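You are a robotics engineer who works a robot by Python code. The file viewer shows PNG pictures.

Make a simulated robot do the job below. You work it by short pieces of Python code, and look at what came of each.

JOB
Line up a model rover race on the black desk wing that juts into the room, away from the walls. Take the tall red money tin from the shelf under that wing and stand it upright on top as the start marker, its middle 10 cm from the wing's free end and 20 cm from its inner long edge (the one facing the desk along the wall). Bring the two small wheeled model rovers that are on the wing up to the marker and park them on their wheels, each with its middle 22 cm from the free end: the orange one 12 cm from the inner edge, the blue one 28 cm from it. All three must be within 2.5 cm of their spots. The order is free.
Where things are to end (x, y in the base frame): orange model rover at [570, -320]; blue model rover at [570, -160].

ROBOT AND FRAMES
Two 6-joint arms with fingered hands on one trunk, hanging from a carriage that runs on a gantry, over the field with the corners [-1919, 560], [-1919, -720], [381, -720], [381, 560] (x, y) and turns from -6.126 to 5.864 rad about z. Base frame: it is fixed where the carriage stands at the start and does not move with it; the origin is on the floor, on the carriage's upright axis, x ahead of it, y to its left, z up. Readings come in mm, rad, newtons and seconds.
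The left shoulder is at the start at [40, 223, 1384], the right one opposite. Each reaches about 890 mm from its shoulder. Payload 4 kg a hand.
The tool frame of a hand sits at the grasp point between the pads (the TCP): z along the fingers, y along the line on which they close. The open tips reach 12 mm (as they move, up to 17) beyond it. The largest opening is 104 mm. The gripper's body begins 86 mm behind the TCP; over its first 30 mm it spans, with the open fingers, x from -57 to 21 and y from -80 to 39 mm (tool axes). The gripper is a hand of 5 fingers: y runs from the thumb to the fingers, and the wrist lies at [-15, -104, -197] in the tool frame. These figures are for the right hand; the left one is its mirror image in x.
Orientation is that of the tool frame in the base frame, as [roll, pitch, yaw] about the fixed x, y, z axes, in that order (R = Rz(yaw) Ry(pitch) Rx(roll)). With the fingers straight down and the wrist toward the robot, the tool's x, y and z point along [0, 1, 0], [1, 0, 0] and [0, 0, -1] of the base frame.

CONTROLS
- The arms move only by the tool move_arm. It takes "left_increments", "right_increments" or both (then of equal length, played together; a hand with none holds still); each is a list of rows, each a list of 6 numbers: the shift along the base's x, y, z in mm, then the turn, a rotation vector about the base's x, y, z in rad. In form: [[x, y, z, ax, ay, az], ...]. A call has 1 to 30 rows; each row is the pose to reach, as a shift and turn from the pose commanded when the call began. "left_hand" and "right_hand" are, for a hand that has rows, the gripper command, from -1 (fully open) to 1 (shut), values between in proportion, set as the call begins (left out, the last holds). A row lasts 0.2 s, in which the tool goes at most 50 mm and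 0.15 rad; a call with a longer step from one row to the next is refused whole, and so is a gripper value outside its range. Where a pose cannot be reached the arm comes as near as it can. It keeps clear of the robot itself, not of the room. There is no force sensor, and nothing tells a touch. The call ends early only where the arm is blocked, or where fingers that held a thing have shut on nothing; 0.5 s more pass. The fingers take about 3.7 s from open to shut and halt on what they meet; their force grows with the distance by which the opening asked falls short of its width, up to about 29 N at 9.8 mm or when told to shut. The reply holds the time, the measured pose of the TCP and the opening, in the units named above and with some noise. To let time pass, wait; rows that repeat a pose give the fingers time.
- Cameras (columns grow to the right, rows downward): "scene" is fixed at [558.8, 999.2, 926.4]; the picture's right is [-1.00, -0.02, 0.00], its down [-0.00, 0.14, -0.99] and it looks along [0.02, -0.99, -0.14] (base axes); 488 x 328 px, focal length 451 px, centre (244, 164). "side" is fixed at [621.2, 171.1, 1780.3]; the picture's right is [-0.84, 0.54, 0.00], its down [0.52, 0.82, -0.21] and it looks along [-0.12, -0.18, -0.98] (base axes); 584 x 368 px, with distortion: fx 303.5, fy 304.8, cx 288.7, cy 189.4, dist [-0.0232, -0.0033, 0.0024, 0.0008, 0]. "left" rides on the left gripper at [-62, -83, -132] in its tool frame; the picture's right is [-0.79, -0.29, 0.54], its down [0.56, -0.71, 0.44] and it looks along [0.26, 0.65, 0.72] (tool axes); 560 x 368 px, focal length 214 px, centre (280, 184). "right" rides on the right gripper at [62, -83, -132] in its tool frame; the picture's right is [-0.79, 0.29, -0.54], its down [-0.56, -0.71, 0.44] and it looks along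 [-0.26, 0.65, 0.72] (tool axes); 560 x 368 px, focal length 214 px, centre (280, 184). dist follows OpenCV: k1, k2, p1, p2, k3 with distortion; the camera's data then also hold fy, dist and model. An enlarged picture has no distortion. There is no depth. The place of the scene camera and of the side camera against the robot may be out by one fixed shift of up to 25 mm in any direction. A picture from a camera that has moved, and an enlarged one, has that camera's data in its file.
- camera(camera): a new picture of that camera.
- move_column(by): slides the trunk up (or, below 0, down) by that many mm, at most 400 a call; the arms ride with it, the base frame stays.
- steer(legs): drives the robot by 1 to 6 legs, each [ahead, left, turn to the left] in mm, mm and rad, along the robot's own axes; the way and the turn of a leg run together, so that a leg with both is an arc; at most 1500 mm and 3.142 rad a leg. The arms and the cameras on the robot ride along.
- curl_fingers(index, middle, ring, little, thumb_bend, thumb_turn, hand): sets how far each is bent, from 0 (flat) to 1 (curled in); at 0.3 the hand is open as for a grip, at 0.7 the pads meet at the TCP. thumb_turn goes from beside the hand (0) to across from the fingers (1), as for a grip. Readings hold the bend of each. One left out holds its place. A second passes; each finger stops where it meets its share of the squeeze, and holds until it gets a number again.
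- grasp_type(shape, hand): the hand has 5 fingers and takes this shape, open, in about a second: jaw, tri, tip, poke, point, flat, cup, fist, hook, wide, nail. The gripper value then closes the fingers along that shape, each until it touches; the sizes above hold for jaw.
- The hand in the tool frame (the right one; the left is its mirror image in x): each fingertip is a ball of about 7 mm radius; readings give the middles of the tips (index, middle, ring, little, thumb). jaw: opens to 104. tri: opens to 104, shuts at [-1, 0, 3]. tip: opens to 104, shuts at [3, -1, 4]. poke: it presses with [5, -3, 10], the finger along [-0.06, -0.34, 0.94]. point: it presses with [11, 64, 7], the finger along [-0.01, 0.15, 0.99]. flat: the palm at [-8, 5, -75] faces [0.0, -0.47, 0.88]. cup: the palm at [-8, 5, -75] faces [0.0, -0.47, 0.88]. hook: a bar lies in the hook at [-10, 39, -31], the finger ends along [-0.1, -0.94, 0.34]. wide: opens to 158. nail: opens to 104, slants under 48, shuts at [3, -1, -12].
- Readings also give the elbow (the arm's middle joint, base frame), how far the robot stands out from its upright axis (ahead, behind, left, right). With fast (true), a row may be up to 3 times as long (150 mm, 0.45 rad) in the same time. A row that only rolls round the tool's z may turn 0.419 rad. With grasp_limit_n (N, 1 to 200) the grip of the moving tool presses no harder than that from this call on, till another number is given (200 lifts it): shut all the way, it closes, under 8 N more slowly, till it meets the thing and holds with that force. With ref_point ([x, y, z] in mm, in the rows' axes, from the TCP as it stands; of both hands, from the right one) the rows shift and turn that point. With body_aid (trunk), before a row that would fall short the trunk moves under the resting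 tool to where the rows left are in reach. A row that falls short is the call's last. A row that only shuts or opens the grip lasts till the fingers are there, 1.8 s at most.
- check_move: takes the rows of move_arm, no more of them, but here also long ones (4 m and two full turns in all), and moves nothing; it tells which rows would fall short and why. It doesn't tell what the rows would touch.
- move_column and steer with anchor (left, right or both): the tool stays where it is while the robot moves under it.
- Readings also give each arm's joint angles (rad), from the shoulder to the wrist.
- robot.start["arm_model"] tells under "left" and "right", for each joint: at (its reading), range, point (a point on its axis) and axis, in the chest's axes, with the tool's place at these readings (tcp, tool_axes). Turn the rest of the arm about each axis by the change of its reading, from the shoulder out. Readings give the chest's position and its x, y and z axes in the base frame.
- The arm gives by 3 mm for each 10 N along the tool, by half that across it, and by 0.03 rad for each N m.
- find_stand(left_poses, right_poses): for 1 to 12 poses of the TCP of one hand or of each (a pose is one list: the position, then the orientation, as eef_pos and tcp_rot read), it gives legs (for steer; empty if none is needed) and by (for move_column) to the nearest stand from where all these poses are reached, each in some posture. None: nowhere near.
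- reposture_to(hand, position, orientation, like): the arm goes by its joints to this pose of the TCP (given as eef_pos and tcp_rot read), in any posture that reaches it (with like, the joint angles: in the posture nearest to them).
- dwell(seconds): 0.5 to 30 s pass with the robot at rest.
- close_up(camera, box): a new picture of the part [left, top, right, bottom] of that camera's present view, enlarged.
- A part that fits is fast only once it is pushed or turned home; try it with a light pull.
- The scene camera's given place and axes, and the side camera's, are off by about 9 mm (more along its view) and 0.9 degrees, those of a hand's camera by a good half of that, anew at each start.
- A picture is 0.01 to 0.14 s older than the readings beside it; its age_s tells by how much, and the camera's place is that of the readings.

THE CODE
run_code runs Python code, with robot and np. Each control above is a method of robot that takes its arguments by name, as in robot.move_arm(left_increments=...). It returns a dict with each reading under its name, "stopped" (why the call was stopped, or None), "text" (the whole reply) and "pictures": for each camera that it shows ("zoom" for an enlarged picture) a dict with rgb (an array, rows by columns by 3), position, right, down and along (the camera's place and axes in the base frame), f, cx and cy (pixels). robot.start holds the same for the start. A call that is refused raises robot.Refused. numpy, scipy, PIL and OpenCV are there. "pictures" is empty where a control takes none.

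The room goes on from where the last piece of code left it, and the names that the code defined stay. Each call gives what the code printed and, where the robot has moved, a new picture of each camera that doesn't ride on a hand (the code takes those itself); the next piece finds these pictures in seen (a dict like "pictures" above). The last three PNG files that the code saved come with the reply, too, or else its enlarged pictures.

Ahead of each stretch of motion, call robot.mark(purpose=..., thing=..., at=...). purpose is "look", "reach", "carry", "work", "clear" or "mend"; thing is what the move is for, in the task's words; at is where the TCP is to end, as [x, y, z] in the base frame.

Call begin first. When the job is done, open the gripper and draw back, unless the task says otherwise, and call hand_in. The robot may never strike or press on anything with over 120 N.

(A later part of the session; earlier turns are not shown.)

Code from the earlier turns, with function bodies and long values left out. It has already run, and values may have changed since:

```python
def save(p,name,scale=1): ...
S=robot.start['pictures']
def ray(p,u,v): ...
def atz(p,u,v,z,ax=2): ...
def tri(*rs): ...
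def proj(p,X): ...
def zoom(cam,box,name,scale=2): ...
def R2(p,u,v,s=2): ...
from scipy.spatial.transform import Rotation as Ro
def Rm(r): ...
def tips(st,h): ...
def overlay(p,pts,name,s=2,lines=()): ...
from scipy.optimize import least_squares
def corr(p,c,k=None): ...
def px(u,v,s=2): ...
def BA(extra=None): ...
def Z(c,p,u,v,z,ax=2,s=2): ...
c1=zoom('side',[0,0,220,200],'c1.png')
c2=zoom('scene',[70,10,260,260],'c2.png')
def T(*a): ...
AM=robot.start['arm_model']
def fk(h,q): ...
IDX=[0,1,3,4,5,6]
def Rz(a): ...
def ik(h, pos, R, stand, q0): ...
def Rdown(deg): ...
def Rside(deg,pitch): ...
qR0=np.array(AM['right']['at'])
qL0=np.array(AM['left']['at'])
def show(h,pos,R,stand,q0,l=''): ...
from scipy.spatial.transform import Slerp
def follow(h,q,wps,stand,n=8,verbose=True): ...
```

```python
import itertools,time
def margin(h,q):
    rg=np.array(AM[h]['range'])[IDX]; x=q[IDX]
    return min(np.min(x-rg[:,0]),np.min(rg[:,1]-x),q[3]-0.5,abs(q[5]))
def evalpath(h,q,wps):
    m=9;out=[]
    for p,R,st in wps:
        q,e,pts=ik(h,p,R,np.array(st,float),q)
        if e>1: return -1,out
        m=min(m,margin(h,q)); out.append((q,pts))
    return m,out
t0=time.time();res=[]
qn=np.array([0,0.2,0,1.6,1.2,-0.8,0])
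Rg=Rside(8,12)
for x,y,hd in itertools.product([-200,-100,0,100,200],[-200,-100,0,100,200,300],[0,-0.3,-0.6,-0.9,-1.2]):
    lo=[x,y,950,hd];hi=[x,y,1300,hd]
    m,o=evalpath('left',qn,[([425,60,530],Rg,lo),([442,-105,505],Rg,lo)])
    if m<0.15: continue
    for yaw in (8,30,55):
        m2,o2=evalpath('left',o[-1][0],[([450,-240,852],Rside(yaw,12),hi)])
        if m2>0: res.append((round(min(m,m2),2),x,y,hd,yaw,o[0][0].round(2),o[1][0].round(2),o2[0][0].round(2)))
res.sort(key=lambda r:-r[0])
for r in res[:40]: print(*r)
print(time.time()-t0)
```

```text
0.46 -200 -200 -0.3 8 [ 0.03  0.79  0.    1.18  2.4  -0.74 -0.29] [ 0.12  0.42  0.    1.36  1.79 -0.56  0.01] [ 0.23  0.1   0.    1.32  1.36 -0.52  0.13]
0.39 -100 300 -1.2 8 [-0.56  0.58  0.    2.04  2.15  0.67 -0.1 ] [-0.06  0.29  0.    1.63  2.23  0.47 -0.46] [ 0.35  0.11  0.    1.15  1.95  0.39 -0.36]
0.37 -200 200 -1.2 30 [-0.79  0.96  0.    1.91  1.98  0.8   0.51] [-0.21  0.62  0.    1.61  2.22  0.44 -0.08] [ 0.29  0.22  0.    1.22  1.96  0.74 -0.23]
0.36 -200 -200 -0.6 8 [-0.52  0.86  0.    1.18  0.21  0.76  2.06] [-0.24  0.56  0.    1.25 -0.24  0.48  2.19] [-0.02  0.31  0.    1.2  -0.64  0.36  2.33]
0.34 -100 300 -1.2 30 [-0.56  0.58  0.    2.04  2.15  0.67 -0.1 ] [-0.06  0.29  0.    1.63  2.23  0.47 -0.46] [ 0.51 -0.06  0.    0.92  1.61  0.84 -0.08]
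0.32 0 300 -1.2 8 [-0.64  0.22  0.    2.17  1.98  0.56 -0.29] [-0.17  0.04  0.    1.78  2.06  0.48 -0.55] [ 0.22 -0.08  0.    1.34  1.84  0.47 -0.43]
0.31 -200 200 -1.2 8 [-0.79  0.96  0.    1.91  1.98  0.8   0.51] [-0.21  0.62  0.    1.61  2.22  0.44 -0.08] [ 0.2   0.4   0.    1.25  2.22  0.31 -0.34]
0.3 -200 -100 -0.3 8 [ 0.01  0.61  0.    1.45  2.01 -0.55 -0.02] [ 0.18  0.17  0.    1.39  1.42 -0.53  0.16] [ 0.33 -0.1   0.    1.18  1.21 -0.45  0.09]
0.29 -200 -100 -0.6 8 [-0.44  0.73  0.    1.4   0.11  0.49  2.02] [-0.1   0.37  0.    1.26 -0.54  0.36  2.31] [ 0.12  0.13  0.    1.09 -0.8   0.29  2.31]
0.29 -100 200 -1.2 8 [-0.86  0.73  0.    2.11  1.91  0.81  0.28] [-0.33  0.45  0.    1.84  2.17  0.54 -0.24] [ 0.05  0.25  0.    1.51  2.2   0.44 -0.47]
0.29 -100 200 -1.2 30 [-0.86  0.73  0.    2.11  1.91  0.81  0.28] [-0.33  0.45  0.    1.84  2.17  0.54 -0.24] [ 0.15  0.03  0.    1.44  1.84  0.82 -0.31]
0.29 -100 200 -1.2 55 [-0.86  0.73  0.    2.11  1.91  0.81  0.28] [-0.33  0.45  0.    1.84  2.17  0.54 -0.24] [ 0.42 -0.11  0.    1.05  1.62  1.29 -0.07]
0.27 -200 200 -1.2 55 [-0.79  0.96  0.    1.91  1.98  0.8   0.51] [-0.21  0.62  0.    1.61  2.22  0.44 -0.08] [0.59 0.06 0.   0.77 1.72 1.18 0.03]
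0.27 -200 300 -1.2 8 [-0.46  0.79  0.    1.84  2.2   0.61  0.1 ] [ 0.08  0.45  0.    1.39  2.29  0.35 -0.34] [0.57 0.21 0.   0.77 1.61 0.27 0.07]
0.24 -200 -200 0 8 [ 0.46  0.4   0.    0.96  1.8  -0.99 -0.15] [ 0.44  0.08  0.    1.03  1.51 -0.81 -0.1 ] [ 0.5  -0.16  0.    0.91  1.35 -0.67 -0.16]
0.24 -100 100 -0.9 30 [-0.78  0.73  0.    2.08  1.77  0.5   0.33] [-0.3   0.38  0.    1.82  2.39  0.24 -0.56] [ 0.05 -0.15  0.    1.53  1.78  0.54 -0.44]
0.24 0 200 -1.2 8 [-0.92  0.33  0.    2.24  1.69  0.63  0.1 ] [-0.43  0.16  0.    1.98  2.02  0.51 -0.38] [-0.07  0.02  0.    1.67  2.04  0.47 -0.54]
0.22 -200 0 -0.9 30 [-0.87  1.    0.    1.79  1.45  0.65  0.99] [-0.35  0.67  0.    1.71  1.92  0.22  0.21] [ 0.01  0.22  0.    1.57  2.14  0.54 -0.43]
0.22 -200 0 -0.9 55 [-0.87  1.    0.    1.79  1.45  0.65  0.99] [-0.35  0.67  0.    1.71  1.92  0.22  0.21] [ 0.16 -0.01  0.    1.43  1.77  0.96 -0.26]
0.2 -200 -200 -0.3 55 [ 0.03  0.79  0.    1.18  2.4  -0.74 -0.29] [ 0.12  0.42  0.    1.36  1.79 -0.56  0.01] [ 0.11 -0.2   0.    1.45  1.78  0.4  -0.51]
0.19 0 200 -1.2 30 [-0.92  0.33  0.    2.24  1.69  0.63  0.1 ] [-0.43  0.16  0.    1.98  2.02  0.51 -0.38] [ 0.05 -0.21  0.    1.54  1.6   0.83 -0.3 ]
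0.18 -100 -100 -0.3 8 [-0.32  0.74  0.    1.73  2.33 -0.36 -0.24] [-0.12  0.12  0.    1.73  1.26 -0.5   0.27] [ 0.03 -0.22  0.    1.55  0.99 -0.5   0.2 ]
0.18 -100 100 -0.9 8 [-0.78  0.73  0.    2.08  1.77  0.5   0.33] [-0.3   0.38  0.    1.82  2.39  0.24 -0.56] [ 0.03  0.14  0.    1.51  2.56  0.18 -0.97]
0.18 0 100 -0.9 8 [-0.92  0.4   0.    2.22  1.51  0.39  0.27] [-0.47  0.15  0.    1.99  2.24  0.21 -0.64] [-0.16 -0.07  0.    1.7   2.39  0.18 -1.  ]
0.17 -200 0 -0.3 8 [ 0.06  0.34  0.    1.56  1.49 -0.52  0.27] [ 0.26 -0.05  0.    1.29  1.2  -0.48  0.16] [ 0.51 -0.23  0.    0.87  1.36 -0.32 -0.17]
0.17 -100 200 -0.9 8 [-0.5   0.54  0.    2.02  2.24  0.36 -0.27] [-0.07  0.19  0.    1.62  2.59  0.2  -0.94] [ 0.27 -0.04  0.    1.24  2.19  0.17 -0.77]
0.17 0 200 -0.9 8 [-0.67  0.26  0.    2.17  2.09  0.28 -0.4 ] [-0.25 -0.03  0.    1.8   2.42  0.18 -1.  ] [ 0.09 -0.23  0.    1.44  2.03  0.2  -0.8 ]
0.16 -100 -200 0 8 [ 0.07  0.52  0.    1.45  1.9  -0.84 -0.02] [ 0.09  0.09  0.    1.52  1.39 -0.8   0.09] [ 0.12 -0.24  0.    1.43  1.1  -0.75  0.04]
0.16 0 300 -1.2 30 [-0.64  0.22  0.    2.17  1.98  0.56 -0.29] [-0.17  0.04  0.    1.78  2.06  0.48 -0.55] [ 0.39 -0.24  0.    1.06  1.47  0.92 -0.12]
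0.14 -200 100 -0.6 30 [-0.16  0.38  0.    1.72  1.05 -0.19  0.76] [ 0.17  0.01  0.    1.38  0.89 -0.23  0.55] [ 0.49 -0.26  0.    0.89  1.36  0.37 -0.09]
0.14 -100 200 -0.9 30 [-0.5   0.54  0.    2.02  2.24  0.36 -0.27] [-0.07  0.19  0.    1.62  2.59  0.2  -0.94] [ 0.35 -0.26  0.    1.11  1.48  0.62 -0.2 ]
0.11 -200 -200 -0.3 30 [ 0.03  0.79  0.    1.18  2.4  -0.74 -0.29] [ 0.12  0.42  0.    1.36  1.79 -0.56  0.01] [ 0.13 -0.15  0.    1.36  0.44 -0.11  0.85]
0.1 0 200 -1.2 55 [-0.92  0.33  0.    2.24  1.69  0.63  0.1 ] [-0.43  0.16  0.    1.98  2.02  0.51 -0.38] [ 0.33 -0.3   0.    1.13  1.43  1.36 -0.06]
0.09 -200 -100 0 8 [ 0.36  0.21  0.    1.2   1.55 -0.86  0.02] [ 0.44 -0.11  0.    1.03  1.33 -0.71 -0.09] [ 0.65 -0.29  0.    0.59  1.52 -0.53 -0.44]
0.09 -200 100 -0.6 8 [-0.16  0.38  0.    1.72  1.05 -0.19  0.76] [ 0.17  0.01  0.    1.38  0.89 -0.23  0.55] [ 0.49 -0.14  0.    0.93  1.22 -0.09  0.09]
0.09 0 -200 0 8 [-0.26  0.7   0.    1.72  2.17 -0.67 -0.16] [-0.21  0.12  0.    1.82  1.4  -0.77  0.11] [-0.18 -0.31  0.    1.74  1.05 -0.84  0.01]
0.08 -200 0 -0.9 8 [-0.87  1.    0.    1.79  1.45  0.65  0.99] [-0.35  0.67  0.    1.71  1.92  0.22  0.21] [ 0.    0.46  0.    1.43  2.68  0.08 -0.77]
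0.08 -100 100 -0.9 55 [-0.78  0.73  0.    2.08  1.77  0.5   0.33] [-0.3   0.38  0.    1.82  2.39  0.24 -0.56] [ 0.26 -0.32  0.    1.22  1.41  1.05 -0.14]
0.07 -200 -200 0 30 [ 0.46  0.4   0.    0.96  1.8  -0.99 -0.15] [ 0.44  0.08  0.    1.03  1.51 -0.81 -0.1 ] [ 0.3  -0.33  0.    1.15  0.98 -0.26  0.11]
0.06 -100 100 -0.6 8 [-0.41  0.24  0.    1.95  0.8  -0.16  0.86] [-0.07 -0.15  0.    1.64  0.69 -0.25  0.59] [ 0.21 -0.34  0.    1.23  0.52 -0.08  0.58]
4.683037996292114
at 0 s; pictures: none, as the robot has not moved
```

```python
for n,(u,v) in dict(bedleg=(345,722),bedcorner=(548,412),pc=(570,400),pc2=(718,287),box=(785,238)).items(): print(n,Z('left',S['left'],u,v,0))
print('post',[Z('left',S['left'],328,168,y,1).round() for y in (900,1000,1100)])
print('drawers',Z('side',S['side'],430,88,20),Z('side',S['side'],595,0,20),'table',Z('side',S['side'],323,128,0))
for st in ([300,150,1250,0],[320,120,1250,0],[280,120,1250,0]):
    print(st)
    follow('right',qR0,[([944,-347,810],Rdown(-27)),([944,-347,760],Rdown(-27)),([900,-320,810],Rdown(-35)),([570,-160,760],Rdown(-90)),([570,-160,820],Rdown(-90)),([586,-412,810],Rdown(-17)),([586,-412,760],Rdown(-17)),([570,-320,760],Rdown(0)),([540,-330,870],Rdown(0))],st)
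```

```text
bedleg [ 803.954 1914.58     0.   ]
bedcorner [1383.385  871.744    0.   ]
pc [1372.634  779.35     0.   ]
pc2 [1412.502  183.89     0.   ]
box [1421.505  -48.014    0.   ]
post [array([1937.,  900.,  837.]), array([2205., 1000.,  785.]), array([2472., 1100.,  733.])]
drawers [  301.916 -1241.269    20.   ] [ -353.789 -1242.867    20.   ] table [  673.327 -1317.683    -0.   ]
[300, 150, 1250, 0]
   [ 944 -347  810] err 92.5 dq 0.82 [-1.15  2.42  0.    1.52  0.38 -0.28  2.45] elb [ 589. -299. 1328.] j5 [ 653. -322. 1250.] wr [ 796. -301. 1085.]
   [ 944 -347  760] err 135.1 dq 0.01 [-1.15  2.39  0.    1.56  0.32 -0.31  2.49] elb [ 582. -308. 1325.] j5 [ 643. -329. 1244.] wr [ 779. -300. 1075.]
   [ 900 -320  810] err 126.6 dq 0.02 [-1.15  2.44  0.    1.65  0.44 -0.43  2.54] elb [ 593. -294. 1330.] j5 [ 650. -309. 1244.] wr [ 776. -272. 1069.]
   [ 570 -160  760] err 132.9 dq 0.27 [-1.15  1.86  0.    2.48  0.49 -1.27  3.  ] elb [ 443. -403. 1263.] j5 [ 461. -345. 1179.] wr [ 532. -187. 1044.]
   [ 570 -160  820] err 129.2 dq 0.02 [-1.09  1.9   0.    2.51  0.56 -1.31  3.  ] elb [ 453. -398. 1276.] j5 [ 474. -340. 1193.] wr [ 545. -180. 1060.]
   [ 586 -412  810] err 73.2 dq 0.45 [-1.05  1.39  0.    1.73 -0.37 -0.37  1.99] elb [ 301. -411. 1192.] j5 [ 349. -425. 1102.] wr [ 510. -381.  960.]
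   [ 586 -412  760] err 50.7 dq 0.06 [-1.1   1.4   0.    1.63 -0.71 -0.28  2.36] elb [ 303. -412. 1197.] j5 [ 344. -437. 1106.] wr [ 488. -393.  946.]
   [ 570 -320  760] err 13.5 dq 0.06 [-1.13  1.35  0.    1.83 -0.75 -0.29  2.07] elb [ 284. -409. 1190.] j5 [ 328. -413. 1096.] wr [ 469. -331.  951.]
   [ 540 -330  870] err 108.1 dq 0.11 [-1.08  1.23  0.    2.21 -0.28 -0.76  1.43] elb [ 252. -397. 1168.] j5 [ 308. -364. 1088.] wr [ 474. -252.  998.]
[320, 120, 1250, 0]
   [ 944 -347  810] err 79.3 dq 0.82 [-1.15  2.45  0.    1.59  0.34 -0.33  2.52] elb [ 614. -323. 1330.] j5 [ 675. -341. 1248.] wr [ 807. -307. 1077.]
   [ 944 -347  760] err 123.2 dq 0.01 [-1.15  2.41  0.    1.62  0.29 -0.36  2.54] elb [ 607. -332. 1327.] j5 [ 665. -348. 1243.] wr [ 792. -308. 1069.]
   [ 900 -320  810] err 115.0 dq 0.02 [-1.15  2.48  0.    1.72  0.41 -0.49  2.61] elb [ 619. -316. 1332.] j5 [ 672. -325. 1244.] wr [ 785. -276. 1063.]
   [ 570 -160  760] err 149.4 dq 0.24 [-1.15  1.85  0.    2.51  0.5  -1.26  3.  ] elb [ 460. -433. 1261.] j5 [ 478. -374. 1179.] wr [ 547. -212. 1048.]
   [ 570 -160  820] err 146.0 dq 0.03 [-1.13  1.9   0.    2.51  0.53 -1.27  3.  ] elb [ 472. -429. 1270.] j5 [ 490. -370. 1187.] wr [ 557. -210. 1054.]
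   [ 586 -412  810] err 95.5 dq 0.39 [-1.1   1.35  0.    1.87 -0.41 -0.54  1.98] elb [ 306. -439. 1189.] j5 [ 353. -438. 1097.] wr [ 506. -367.  958.]
   [ 586 -412  760] err 53.7 dq 0.04 [-1.15  1.37  0.    1.75 -0.65 -0.4   2.25] elb [ 309. -440. 1194.] j5 [ 349. -452. 1100.] wr [ 488. -390.  943.]
   [ 570 -320  760] err 16.0 dq 0.07 [-1.15  1.25  0.    1.95 -0.62 -0.38  1.83] elb [ 274. -430. 1178.] j5 [ 318. -422. 1085.] wr [ 468. -332.  953.]
   [ 540 -330  870] err 96.7 dq 0.08 [-1.15  1.14  0.    2.34 -0.36 -0.86  1.38] elb [ 240. -415. 1164.] j5 [ 296. -372. 1088.] wr [ 462. -249. 1014.]
[280, 120, 1250, 0]
   [ 944 -347  810] err 99.8 dq 0.88 [-1.15  2.51  0.    1.54  0.45 -0.29  2.47] elb [ 586. -307. 1335.] j5 [ 650. -327. 1257.] wr [ 791. -302. 1091.]
   [ 944 -347  760] err 142.3 dq 0.01 [-1.15  2.48  0.    1.58  0.38 -0.32  2.51] elb [ 580. -315. 1332.] j5 [ 641. -334. 1252.] wr [ 775. -302. 1081.]
   [ 900 -320  810] err 133.9 dq 0.02 [-1.15  2.54  0.    1.66  0.51 -0.43  2.57] elb [ 591. -298. 1338.] j5 [ 649. -310. 1253.] wr [ 773. -273. 1076.]
   [ 570 -160  760] err 156.6 dq 0.14 [-1.15  2.57  0.    2.26  1.13 -0.74  3.  ] elb [ 596. -290. 1340.] j5 [ 605. -269. 1239.] wr [ 630. -198. 1033.]
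   [ 570 -160  820] err 154.0 dq 0.02 [-1.02  2.57  0.    2.38  1.17 -0.82  3.  ] elb [ 581. -290. 1377.] j5 [ 593. -263. 1278.] wr [ 624. -182. 1076.]
   [ 586 -412  810] err 95.9 dq 0.69 [-0.99  1.36  0.    1.88 -0.18 -0.51  1.76] elb [ 276. -439. 1185.] j5 [ 333. -438. 1099.] wr [ 503. -379.  975.]
   [ 586 -412  760] err 35.5 dq 0.15 [-1.02  1.31  0.    1.8  -0.3  -0.39  1.84] elb [ 260. -435. 1177.] j5 [ 313. -443. 1089.] wr [ 482. -396.  957.]
   [ 570 -320  760] err 0.0 dq 0.12 [-0.91  1.03  0.    2.04  0.03 -0.48  1.  ] elb [ 200. -398. 1117.] j5 [ 270. -383. 1043.] wr [ 466. -335.  957.]
   [ 540 -330  870] err 84.4 dq 0.69 [-1.    1.19  0.    2.31 -0.15 -0.83  1.28] elb [ 229. -423. 1156.] j5 [ 293. -382. 1086.] wr [ 468. -268. 1020.]
at 0 s; pictures: none, as the robot has not moved
```

```python
def mkrows(p0,R0,wps,vmax=45,wmax=0.135):
    rows=[];p,R=np.array(p0,float),R0
    for w in wps:
        p2,R2_=np.array(w[0],float),w[1]; v=w[2] if len(w)>2 else vmax
        ang=np.linalg.norm(Ro.from_matrix(R2_@R.T).as_rotvec())
        n=max(1,int(np.ceil(max(np.linalg.norm(p2-p)/v,ang/wmax))))
        sl=Slerp([0,1],Ro.from_matrix([R,R2_]))
        for t in np.linspace(0,1,n+1)[1:]:
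            rows.append(list(p+(p2-p)*t-p0)+list(Ro.from_matrix(sl(t).as_matrix()@R0.T).as_rotvec()))
        p,R=p2,R2_
    return [[round(float(x),4) for x in r] for r in rows]
rows=mkrows(np.array([692,-286,853.]),Rdown(0),[([944,-347,810],Rdown(-27)),([944,-347,760],Rdown(-27))])
r=robot.check_move(right_increments=rows); print(r['text'])
for q0 in ([-0.7,1.0,0,2.1,0.3,-0.7,0.8],[-0.7,1.7,0,2.1,0.3,-0.7,1.5],qR0):
    show('right',[392.3,-435.6,-396.8],Rdown(0),[0,0,0,0],np.array(q0))
def pose(p,R): return [float(x) for x in p]+[float(x) for x in Ro.from_matrix(R).as_euler('xyz')]
print(robot.find_stand(right_poses=[pose([944,-347,760],Rdown(-27)),pose([570,-160,760],Rdown(-90)),pose([586,-412,760],Rdown(-17)),pose([570,-320,760],Rdown(0))])['text'])
```

```text
every row is in reach
right fingertips at the last pose, as now bent (base frame): [[701.0, -513.0, 891.0], [692.0, -532.0, 890.0], [683.0, -551.0, 894.0], [668.0, -571.0, 912.0], [592.0, -470.0, 892.0]]
 [0, 0, 0, 0] err 0.0 [-0.68  1.31  0.    2.15  0.39 -0.68  0.99] elb [   8. -555.  -88.] wr [ 288. -451. -200.]
 [0, 0, 0, 0] err 0.0 [-0.74  1.39  0.    2.14  0.32 -0.63  1.12] elb [  21. -561.  -66.] wr [ 288. -451. -200.]
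 [0, 0, 0, 0] err 0.0 [-0.74  1.39  0.    2.14  0.32 -0.63  1.12] elb [  21. -561.  -66.] wr [ 288. -451. -200.]
legs: [[375.0, 75.0, 0.0], [0.0, 0.0, 0.262]]
by: 0.0
at 0 s; pictures: scene, side
```

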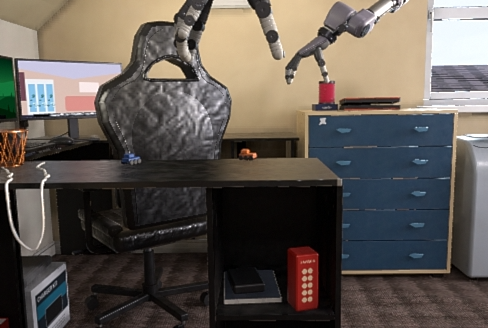

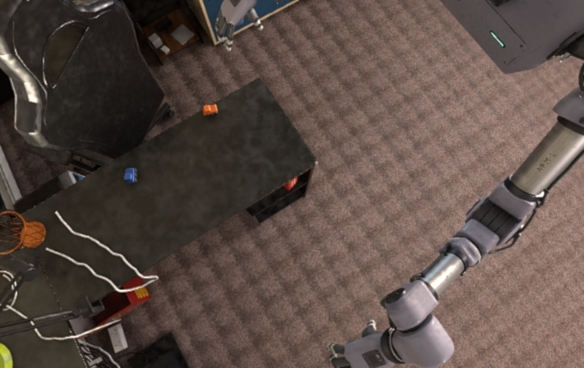

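```python
seq=[([944,-347,810],Rdown(-27)),([944,-347,760],Rdown(-27)),([900,-320,810],Rdown(-35)),([570,-160,790],Rdown(-90)),([570,-160,760],Rdown(-90)),([570,-160,820],Rdown(-90)),([586,-412,810],Rdown(-17)),([586,-412,760],Rdown(-17)),([570,-320,760],Rdown(0)),([560,-330,850],Rdown(0))]
for st in ([320,150,1270,0],[340,150,1280,0],[300,150,1250,0]):
    print(st)
    p0=np.array([392.3,-435.6,-396.8])+st[:3]
    rows=mkrows(p0,Rdown(0),seq,vmax=1000,wmax=3)
    print(robot.check_move(right_increments=rows)['text'])
    follow('right',np.array([-0.68,1.31,0,2.15,0.39,-0.68,0.99]),seq,st)
```

```text
[320, 150, 1270, 0]
right hand would fall short: row 4, 5, 6, 7, 8, 9, 10 (row 4: the arm would meet the robot's body; short by 42.0 mm and 0.105 rad; the last pose is in reach with the trunk moved by -600.0 mm; with body_aid the robot looks for a place from which the rows are in reach)
right fingertips at the last pose, as now bent (base frame): [[298.0, -469.0, 961.0], [299.0, -490.0, 960.0], [299.0, -511.0, 964.0], [295.0, -535.0, 982.0], [181.0, -480.0, 962.0]]
   [ 944 -347  810] err 0.0 dq 0.43 [ 0.54  0.35  0.    1.06  0.09 -1.01  0.36] elb [ 551. -191. 1008.] j5 [ 648. -217.  984.] wr [ 844. -313. 1007.]
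   [ 944 -347  760] err 0.0 dq 0.03 [ 0.57  0.32  0.    0.85  0.06 -0.83  0.35] elb [ 561. -182. 1011.] j5 [ 651. -209.  970.] wr [ 844. -313.  957.]
   [ 900 -320  810] err 0.0 dq 0.08 [ 0.36  0.32  0.    1.32 -0.04 -1.15  0.59] elb [ 505. -181.  975.] j5 [ 605. -198.  959.] wr [ 806. -272. 1007.]
   [ 570 -160  790] err 0.0 dq 0.17 [-0.41 -0.31  0.    2.07 -0.92 -1.54  1.41] elb [257.  30. 957.] j5 [358.  24. 935.] wr [555. -56. 987.]
   [ 570 -160  760] err 0.0 dq 0.01 [-0.42 -0.27  0.    1.98 -0.89 -1.49  1.5 ] elb [252.  20. 955.] j5 [351.  17. 924.] wr [555. -56. 957.]
   [ 570 -160  820] err 0.0 dq 0.02 [-0.39 -0.34  0.    2.16 -0.95 -1.59  1.32] elb [265.  41. 958.] j5 [367.  31. 946.] wr [ 555.  -56. 1017.]
   [ 586 -412  810] err 48.0 dq 0.45 [-1.12  1.4   0.    1.67 -0.65 -0.34  2.29] elb [ 320. -412. 1217.] j5 [ 360. -432. 1124.] wr [ 503. -383.  965.]
   [ 586 -412  760] err 42.5 dq 0.06 [-1.15  1.41  0.    1.58 -0.99 -0.27  2.66] elb [ 323. -413. 1221.] j5 [ 359. -442. 1128.] wr [ 483. -395.  954.]
   [ 570 -320  760] err 4.3 dq 0.05 [-1.15  1.33  0.    1.77 -1.01 -0.26  2.32] elb [ 297. -407. 1209.] j5 [ 336. -417. 1114.] wr [ 466. -335.  957.]
   [ 560 -330  850] err 79.8 dq 0.12 [-1.15  1.3   0.    2.02 -0.5  -0.52  1.74] elb [ 288. -404. 1204.] j5 [ 334. -390. 1113.] wr [ 483. -291.  986.]
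[340, 150, 1280, 0]
right hand would fall short: row 4, 5, 6, 7, 8, 9, 10 (row 4: the arm would meet the robot's body; short by 45.0 mm and 0.122 rad; the last pose is in reach with the trunk moved by -600.0 mm; with body_aid the robot looks for a place from which the rows are in reach)
right fingertips at the last pose, as now bent (base frame): [[278.0, -469.0, 951.0], [279.0, -490.0, 950.0], [279.0, -511.0, 954.0], [275.0, -535.0, 972.0], [161.0, -480.0, 952.0]]
   [ 944 -347  810] err 0.0 dq 0.42 [ 0.46  0.37  0.    1.14  0.1  -1.02  0.38] elb [ 549. -197. 1005.] j5 [ 647. -221.  982.] wr [ 844. -313. 1007.]
   [ 944 -347  760] err 0.0 dq 0.03 [ 0.48  0.33  0.    0.95  0.07 -0.85  0.37] elb [ 558. -186. 1006.] j5 [ 649. -213.  967.] wr [ 844. -313.  957.]
   [ 900 -320  810] err 0.0 dq 0.07 [ 0.29  0.33  0.    1.39 -0.03 -1.14  0.61] elb [ 503. -186.  978.] j5 [ 604. -201.  961.] wr [ 806. -272. 1007.]
   [ 570 -160  790] err 0.0 dq 0.16 [-0.48 -0.31  0.    2.08 -0.91 -1.49  1.44] elb [256.  32. 975.] j5 [355.  25. 947.] wr [555. -56. 987.]
   [ 570 -160  760] err 0.0 dq 0.01 [-0.48 -0.28  0.    1.99 -0.89 -1.44  1.53] elb [253.  21. 973.] j5 [349.  18. 936.] wr [555. -56. 957.]
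   [ 570 -160  820] err 0.0 dq 0.02 [-0.46 -0.35  0.    2.17 -0.94 -1.54  1.35] elb [262.  44. 977.] j5 [363.  33. 958.] wr [ 555.  -56. 1017.]
   [ 586 -412  810] err 47.4 dq 0.44 [-1.15  1.37  0.    1.65 -0.79 -0.34  2.42] elb [ 330. -410. 1225.] j5 [ 367. -433. 1131.] wr [ 501. -382.  965.]
   [ 586 -412  760] err 41.9 dq 0.04 [-1.15  1.37  0.    1.56 -1.1  -0.26  2.72] elb [ 328. -410. 1224.] j5 [ 362. -441. 1131.] wr [ 483. -395.  954.]
   [ 570 -320  760] err 4.0 dq 0.05 [-1.15  1.27  0.    1.74 -1.14 -0.24  2.39] elb [ 300. -402. 1211.] j5 [ 338. -414. 1116.] wr [ 466. -335.  957.]
   [ 560 -330  850] err 79.6 dq 0.14 [-1.15  1.23  0.    2.   -0.52 -0.5   1.69] elb [ 286. -397. 1205.] j5 [ 332. -384. 1113.] wr [ 487. -293.  988.]
[300, 150, 1250, 0]
right hand would fall short: row 4, 5, 6, 7, 8, 9, 10 (row 4: the arm would meet the robot's body; short by 42.0 mm and 0.105 rad; the last pose is in reach with the trunk moved by -550.0 mm; with body_aid the robot looks for a place from which the rows are in reach)
right fingertips at the last pose, as now bent (base frame): [[318.0, -469.0, 981.0], [319.0, -490.0, 980.0], [319.0, -511.0, 984.0], [315.0, -535.0, 1002.0], [201.0, -480.0, 982.0]]
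   [ 944 -347  810] err 0.0 dq 0.43 [ 0.62  0.34  0.    0.99  0.07 -1.02  0.34] elb [ 553. -188. 1003.] j5 [ 650. -214.  981.] wr [ 844. -313. 1007.]
   [ 944 -347  760] err 0.0 dq 0.03 [ 0.65  0.31  0.    0.79  0.05 -0.84  0.34] elb [ 561. -179. 1007.] j5 [ 652. -207.  967.] wr [ 844. -313.  957.]
   [ 900 -320  810] err 0.0 dq 0.08 [ 0.44  0.31  0.    1.28 -0.05 -1.17  0.56] elb [ 507. -178.  966.] j5 [ 608. -195.  953.] wr [ 806. -272. 1007.]
   [ 570 -160  790] err 0.0 dq 0.19 [-0.33 -0.31  0.    2.09 -0.93 -1.61  1.35] elb [261.  31. 930.] j5 [363.  24. 917.] wr [555. -56. 987.]
   [ 570 -160  760] err 0.0 dq 0.01 [-0.35 -0.28  0.    2.   -0.9  -1.55  1.44] elb [254.  22. 929.] j5 [355.  18. 906.] wr [555. -56. 957.]
   [ 570 -160  820] err 0.0 dq 0.02 [-0.3  -0.34  0.    2.16 -0.97 -1.66  1.27] elb [271.  40. 931.] j5 [374.  31. 928.] wr [ 555.  -56. 1017.]
   [ 586 -412  810] err 56.0 dq 0.62 [-1.05  1.39  0.    1.73 -0.37 -0.37  1.99] elb [ 301. -411. 1192.] j5 [ 349. -425. 1102.] wr [ 510. -381.  960.]
   [ 586 -412  760] err 50.7 dq 0.06 [-1.1   1.4   0.    1.63 -0.71 -0.28  2.36] elb [ 303. -412. 1197.] j5 [ 344. -437. 1106.] wr [ 488. -393.  946.]
   [ 570 -320  760] err 13.5 dq 0.06 [-1.13  1.35  0.    1.83 -0.75 -0.29  2.07] elb [ 284. -409. 1190.] j5 [ 328. -413. 1096.] wr [ 469. -331.  951.]
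   [ 560 -330  850] err 87.0 dq 0.11 [-1.05  1.28  0.    2.1  -0.26 -0.61  1.49] elb [ 270. -403. 1175.] j5 [ 326. -380. 1091.] wr [ 492. -283.  986.]
at 0 s; pictures: scene, side
```

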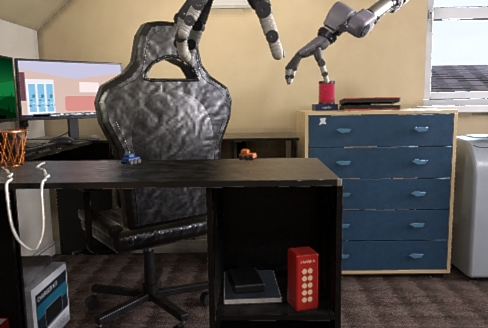

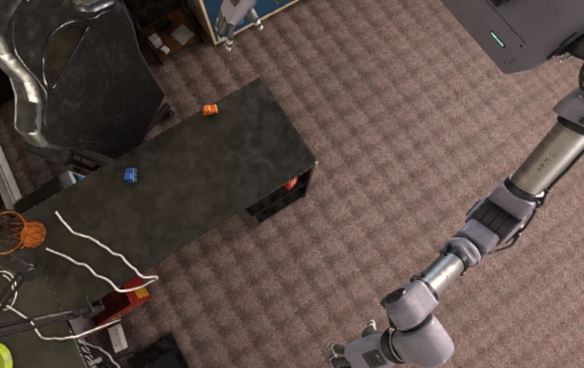

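```python
def chk(h,seq,st,cur=None):
    # check a sequence as it would be from stand st, with the arm's present posture
    cur=cur or robot.start
    c=np.array(cur['chest position']);Rc=np.array(cur['chest axes']).T
    Rb=Rz(st[3]); M=Rc@Rb.T
    s2=[(c+M@(np.array(p)-st[:3]),M@R) for p,R in seq]
    rows=mkrows(np.array(cur[h+'_eef_pos']),Rm(cur[h+'_tcp_rot']),s2,vmax=1000,wmax=3)
    return robot.check_move(**{h+'_increments':rows})['text'].split('\n')[0][:150]
seq=[([944,-347,810],Rdown(-27)),([944,-347,760],Rdown(-27)),([900,-320,800],Rdown(-35)),([570,-160,790],Rdown(-90)),([570,-160,760],Rdown(-90)),([570,-160,805],Rdown(-90)),([586,-412,805],Rdown(-17)),([586,-412,760],Rdown(-17)),([570,-320,760],Rdown(0)),([570,-320,830],Rdown(0))]
res=[]
for x,y,z,hd in itertools.product([260,300,340,375],[50,100,150,200,250],[1250,1300,1340,1384],[-0.3,-0.15,0,0.15,0.3]):
    st=[x,y,z,hd]
    m,o=evalpath('right',np.array([0.5,0.3,0,1.1,0.1,-1,0.4]),[(p,R,st) for p,R in seq])
    if m>0.05:
        Q=np.array([a for a,b in o]); res.append((round(m,2),st,Q[:,1].min().round(2),Q[:,1].max().round(2),Q[:,3].min().round(2),Q[:,0].min().round(2)))
res.sort(key=lambda r:-r[0])
for r in res[:14]: print(*r,chk('right',seq,r[1]))
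```

```text
at 0 s; pictures: none, as the robot has not moved
```

```python
seqO=[([586,-412,810],Rdown(-17)),([586,-412,760],Rdown(-17)),([578,-366,785],Rdown(-8)),([570,-320,760],Rdown(0)),([570,-320,820],Rdown(0))]
for z in (1300,1270,1250,1220):
    print(z,chk('right',seqO,[0,0,z,0]))
follow('right',np.array([-0.68,1.31,0,2.15,0.39,-0.68,0.99]),seqO,[0,0,1250,0])
seqB=[([944,-347,810],Rdown(-27)),([944,-347,760],Rdown(-27)),([900,-320,800],Rdown(-35)),([570,-160,790],Rdown(-90)),([570,-160,760],Rdown(-90)),([570,-160,805],Rdown(-90))]
res=[]
for x,y,z,hd in itertools.product([260,300,340,375],[50,100,150,200,250,280],[1220,1250,1280],[-0.15,0,0.15,0.3,0.45]):
    st=[x,y,z,hd]
    m,o=evalpath('right',np.array([0.5,0.3,0,1.1,0.1,-1,0.4]),[(p,R,st) for p,R in seqB])
    if m>0.05:
        Q=np.array([a for a,b in o]); res.append((round(m,2),st,Q[:,1].min().round(2),Q[:,1].max().round(2),Q[:,3].min().round(2),Q[:,0].min().round(2)))
res.sort(key=lambda r:-r[0])
for r in res[:12]+[r for r in res if r[1][3]==0][:8]: print(*r,chk('right',seqB,r[1]))
```

```text
1300 every row is in reach
1270 every row is in reach
1250 every row is in reach
1220 every row is in reach
   [ 586 -412  810] err 0.0 dq 0.43 [ 0.34  0.28  0.    1.47  0.1  -1.2   0.28] elb [ 180. -318.  949.] j5 [ 283. -329.  945.] wr [ 482. -396. 1007.]
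   [ 586 -412  760] err 0.0 dq 0.02 [ 0.33  0.25  0.    1.33  0.07 -1.05  0.27] elb [ 177. -309.  945.] j5 [ 278. -322.  926.] wr [ 482. -396.  957.]
   [ 578 -366  785] err 0.0 dq 0.02 [ 0.3   0.21  0.    1.5   0.12 -1.16  0.13] elb [ 167. -293.  937.] j5 [ 270. -301.  930.] wr [ 473. -366.  982.]
   [ 570 -320  760] err 0.0 dq 0.02 [ 0.26  0.13  0.    1.5   0.13 -1.12 -0.01] elb [ 157. -266.  928.] j5 [ 260. -271.  917.] wr [ 466. -335.  957.]
   [ 570 -320  820] err 0.0 dq 0.02 [ 0.29  0.14  0.    1.65  0.14 -1.3   0.01] elb [ 166. -272.  932.] j5 [ 269. -275.  940.] wr [ 466. -335. 1017.]
0.3 [375, 200, 1280, 0] -0.09 0.5 1.02 -0.59 every row is in reach
0.29 [375, 250, 1280, 0] 0.15 0.56 0.81 -0.62 every row is in reach
0.28 [340, 200, 1280, 0.15] 0.05 0.67 0.99 -0.62 every row is in reach
0.27 [340, 200, 1250, 0] -0.09 0.47 0.92 -0.48 every row is in reach
0.27 [340, 200, 1280, 0] -0.09 0.44 0.77 -0.48 every row is in reach
0.27 [340, 250, 1280, 0.15] 0.29 0.73 0.77 -0.71 every row is in reach
0.25 [300, 150, 1280, 0.15] -0.15 0.53 0.89 -0.46 every row is in reach
0.24 [300, 150, 1250, 0.15] -0.16 0.56 1.03 -0.45 every row is in reach
0.24 [340, 150, 1280, 0.3] -0.08 0.86 1.27 -0.71 every row is in reach
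0.23 [375, 200, 1280, 0.15] 0.03 0.74 1.18 -0.74 every row is in reach
0.22 [375, 250, 1280, 0.15] 0.28 0.81 1.01 -0.84 every row is in reach
0.22 [375, 280, 1280, 0.15] 0.44 0.85 0.87 -0.93 every row is in reach
0.3 [375, 200, 1280, 0] -0.09 0.5 1.02 -0.59 every row is in reach
0.29 [375, 250, 1280, 0] 0.15 0.56 0.81 -0.62 every row is in reach
0.27 [340, 200, 1250, 0] -0.09 0.47 0.92 -0.48 every row is in reach
0.27 [340, 200, 1280, 0] -0.09 0.44 0.77 -0.48 every row is in reach
0.21 [375, 200, 1250, 0] -0.1 0.53 1.13 -0.59 every row is in reach
0.19 [340, 200, 1220, 0] -0.1 0.49 1.04 -0.46 every row is in reach
0.19 [375, 250, 1250, 0] 0.17 0.6 0.96 -0.62 every row is in reach
0.19 [375, 280, 1250, 0] 0.33 0.64 0.81 -0.68 every row is in reach
at 0 s; pictures: scene, side
```

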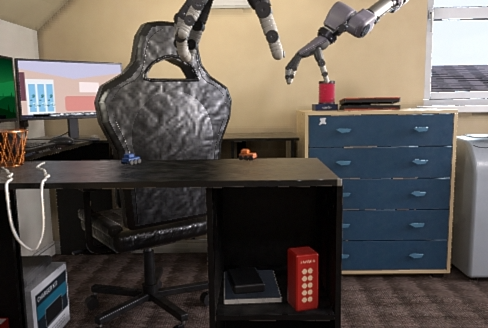

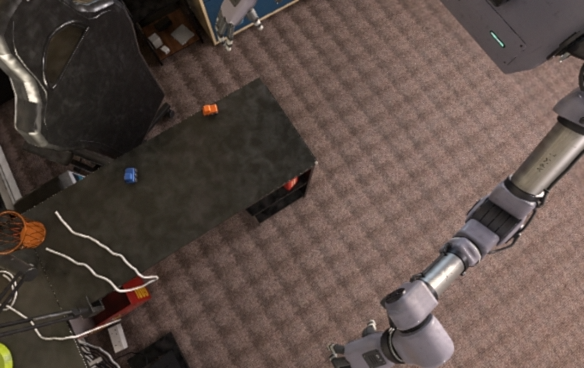

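```python
cur=robot.start
def upd(r,h='right'):
    global cur
    cur=r
    print('t',r['clock'],'stopped',r['stopped'],h,r[h+'_eef_pos'],r[h+'_tcp_rot'],'w',r[h+'_gripper_width'],'q',r[h+'_joint angles'],'chest',r['chest position'])
    return r
def gv(w): return float(np.clip(1-2*w/104,-1,1))
def smooth(p0,R0,wps,vmax=45,wmax=0.135,blend=25,ease=True):
    # flowing path through waypoints with rounded corners, eased at both ends
    Ps=[np.array(p0,float)]+[np.array(w[0],float) for w in wps]; Rs=[R0]+[w[1] for w in wps]
    d=[max(np.linalg.norm(Ps[i+1]-Ps[i])/(wps[i][2] if len(wps[i])>2 else vmax),np.linalg.norm(Ro.from_matrix(Rs[i+1]@Rs[i].T).as_rotvec())/wmax,1e-3) for i in range(len(wps))]
    T=np.r_[0,np.cumsum(d)]; sl=Slerp(T,Ro.from_matrix(Rs)); Ps=np.array(Ps)
    hw=0.8; n=int(np.ceil(T[-1]+2*hw)); rows=[]
    for t in np.linspace(-hw,T[-1]+hw,n+1)[1:]:
        ts=np.clip(t+np.linspace(-hw,hw,21),0,T[-1])
        p=np.array([np.interp(ts,T,Ps[:,k]).mean() for k in range(3)]); R=sl(ts).mean().as_matrix()
        rows.append([round(float(x),4) for x in list(p-p0)+list(Ro.from_matrix(R@R0.T).as_rotvec())])
    return rows
def go(h,wps,hand=None,check=True,**kw):
    rows=smooth(np.array(cur[h+'_eef_pos']),Rm(cur[h+'_tcp_rot']),wps)
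    if check:
        t=robot.check_move(**{h+'_increments':rows})['text']
        if not t.startswith('every row'): print(t); raise RuntimeError('reach')
    a={h+'_increments':rows}; a.update(kw)
    if hand is not None: a[h+'_hand']=hand
    return upd(robot.move_arm(**a),h)
O=np.array([585.7,-413.0])
robot.mark(purpose='reach',thing='orange model rover',at=[586,-413,761])
upd(robot.move_column(by=-110))
upd(robot.grasp_type(shape='tri',hand='right')); print(cur['right_fingertips'],cur['right_bend'])
r=go('right',[([*O,812],Rdown(-17.3))],hand=gv(80))
print(r['text'])
pr=robot.camera(camera='right')['pictures']['right']; save(pr,'r.png',2)
pl=robot.camera(camera='left')['pictures']['left']; save(pl,'l.png',2)
zo=zoom('scene',[205,110,295,170],'zo.png')
```

```text
t 1.9 stopped None right [392.3, -436.0, 877.0] [3.14, 0.001, 1.572] w 103.7 q [-0.737, 1.389, 0.0, 2.138, 0.321, -0.625, 1.122] chest [-0.2, -0.5, 1275.2]
t 2.8 stopped None right [392.4, -435.9, 877.1] [3.14, 0.001, 1.57] w 104.1 q [-0.733, 1.388, 0.0, 2.138, 0.325, -0.628, 1.119] chest [-0.3, -0.3, 1275.2]
[[10.9, 58.1, 2.5], [-10.5, 59.4, 4.4], [-26.7, -7.6, -50.6], [-42.0, -10.4, -57.2], [-0.1, -58.9, 1.7]] [0.3, 0.3, 0.92, 0.93, 0.3, 0.98]
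t 4.9 stopped None right [584.9, -413.2, 812.9] [-3.137, -0.003, 1.267] w 82.1 q [0.335, 0.274, 0.0, 1.417, 0.096, -1.14, 0.283] chest [-0.3, -0.3, 1275.0]
clock: 4.9
left_eef_pos: [593.4, 424.4, 878.1]
left_tcp_rot: [-3.142, -0.001, 1.572]
left_gripper_width: 103.5
left_shape: jaw
left_bend: [0.3, 0.3, 0.3, 0.3, 0.3, 0.98]
left_fingertips: [[-11.4, 58.5, 3.2], [9.7, 59.4, 3.7], [30.8, 58.9, 0.5], [55.2, 54.8, -18.5], [0.5, -59.2, 1.9]]
left_joint angles: [0.396, 0.407, 0.0, 1.524, 0.412, -1.279, -0.019]
left_elbow: [190.5, 359.5, 994.5]
right_eef_pos: [584.9, -413.2, 812.9]
right_tcp_rot: [-3.137, -0.003, 1.267]
right_gripper_width: 82.1
right_shape: tri
right_bend: [0.39, 0.39, 0.95, 0.96, 0.38, 0.99]
right_fingertips: [[9.4, 46.9, 3.6], [-10.3, 47.5, 4.4], [-25.0, -7.1, -54.5], [-41.8, -9.5, -62.2], [0.0, -47.9, 2.5]]
right_joint angles: [0.335, 0.274, 0.0, 1.417, 0.096, -1.14, 0.283]
right_elbow: [176.6, -312.6, 969.9]
right joints allow a turn about the tool's z of: [1.745, -1.571]
trunk travel left (down, up): [-687.0, 113.0]
robot x, y, heading: [-4.2, -1.8, -0.005]
stands out: [669.0, 94.0, 487.0, 481.0]
chest position: [-0.3, -0.3, 1275.0]
chest axes: [[1.0, 0.0, 0.0], [0.0, 1.0, 0.0], [0.0, 0.0, 1.0]]
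at 5 s; pictures: scene, side, r.png, l.png, zo.png
```

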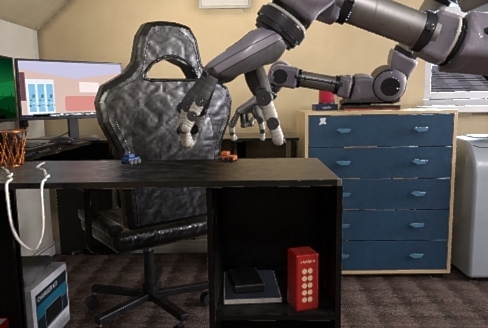

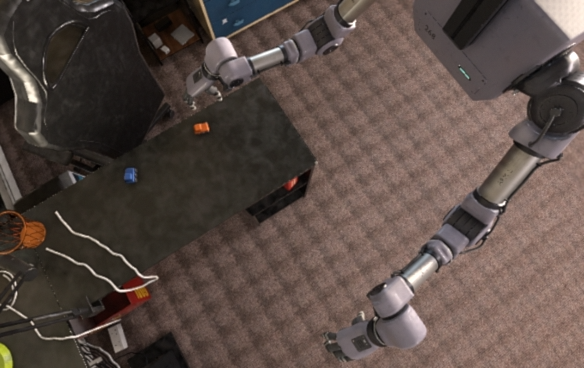

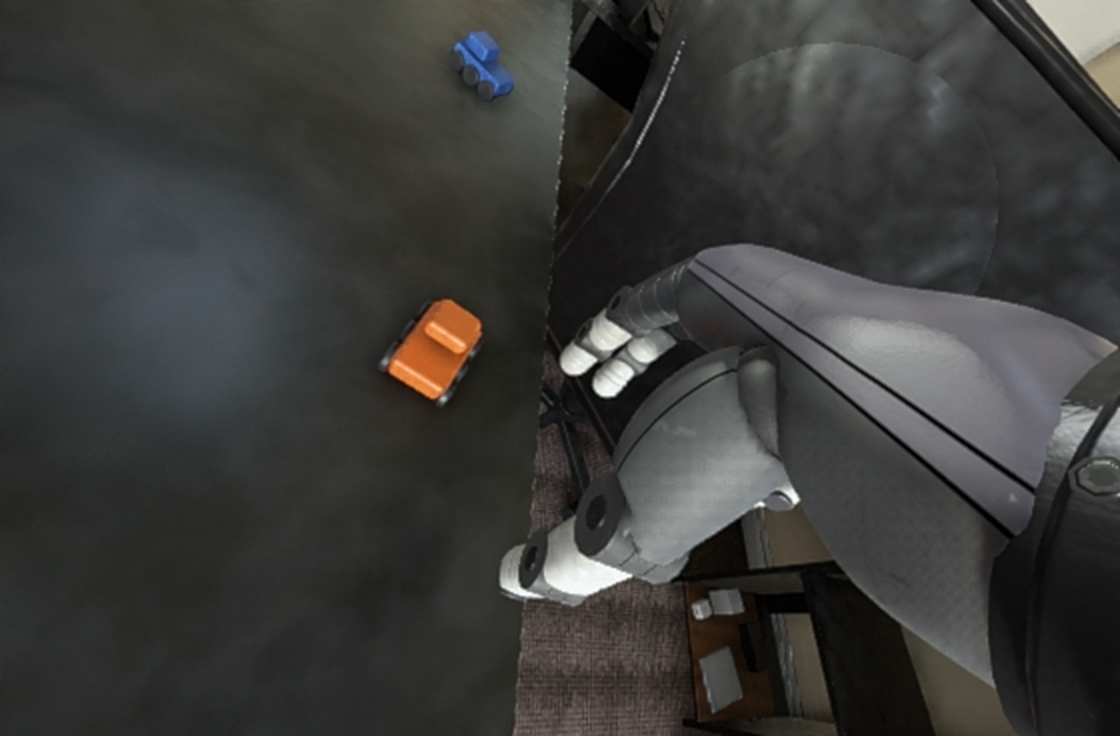

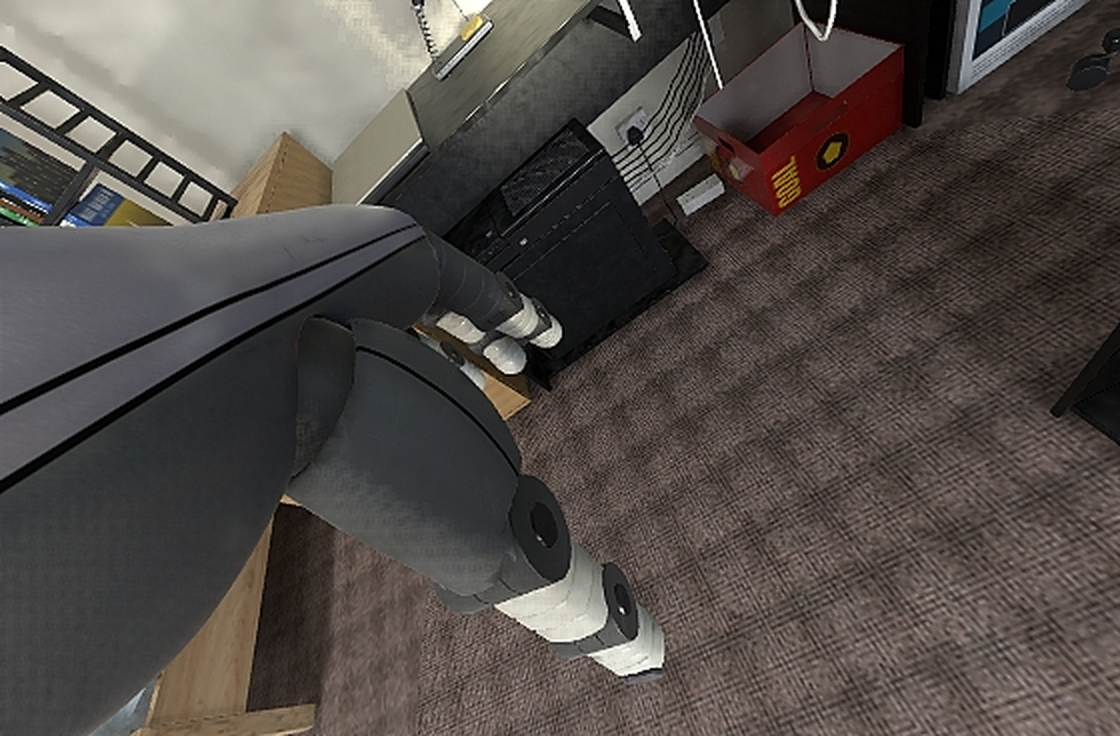

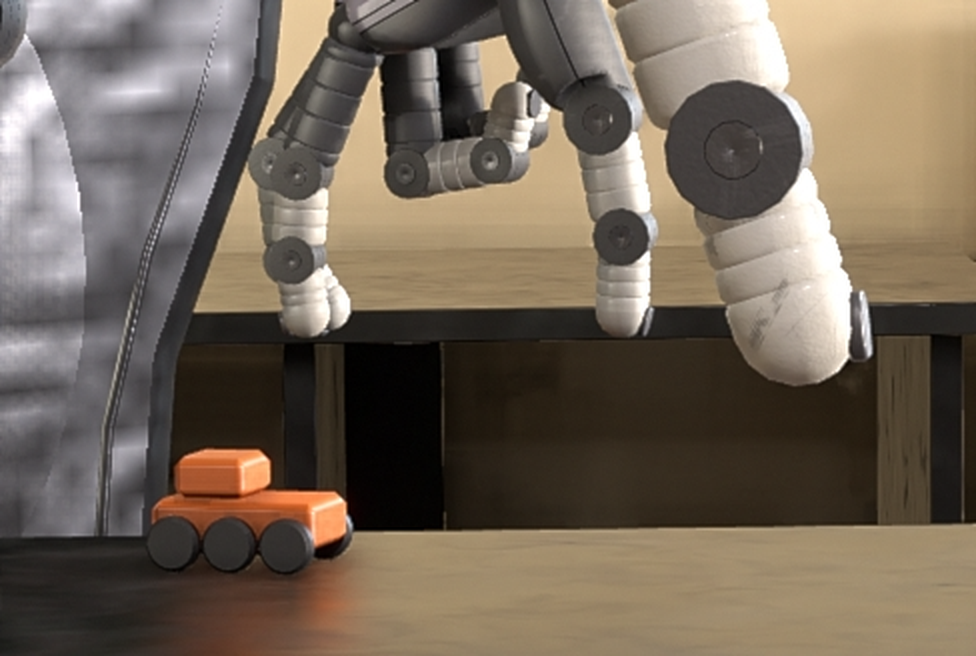

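```python
zo2=zoom('right',[180,140,255,210],'zo2.png')
zo3=zoom('side',[175,110,230,146],'zo3.png')
zo4=zoom('scene',[205,110,295,170],'zo4.png')
```

```text
at 5 s; pictures: zo2.png, zo3.png, zo4.png
```

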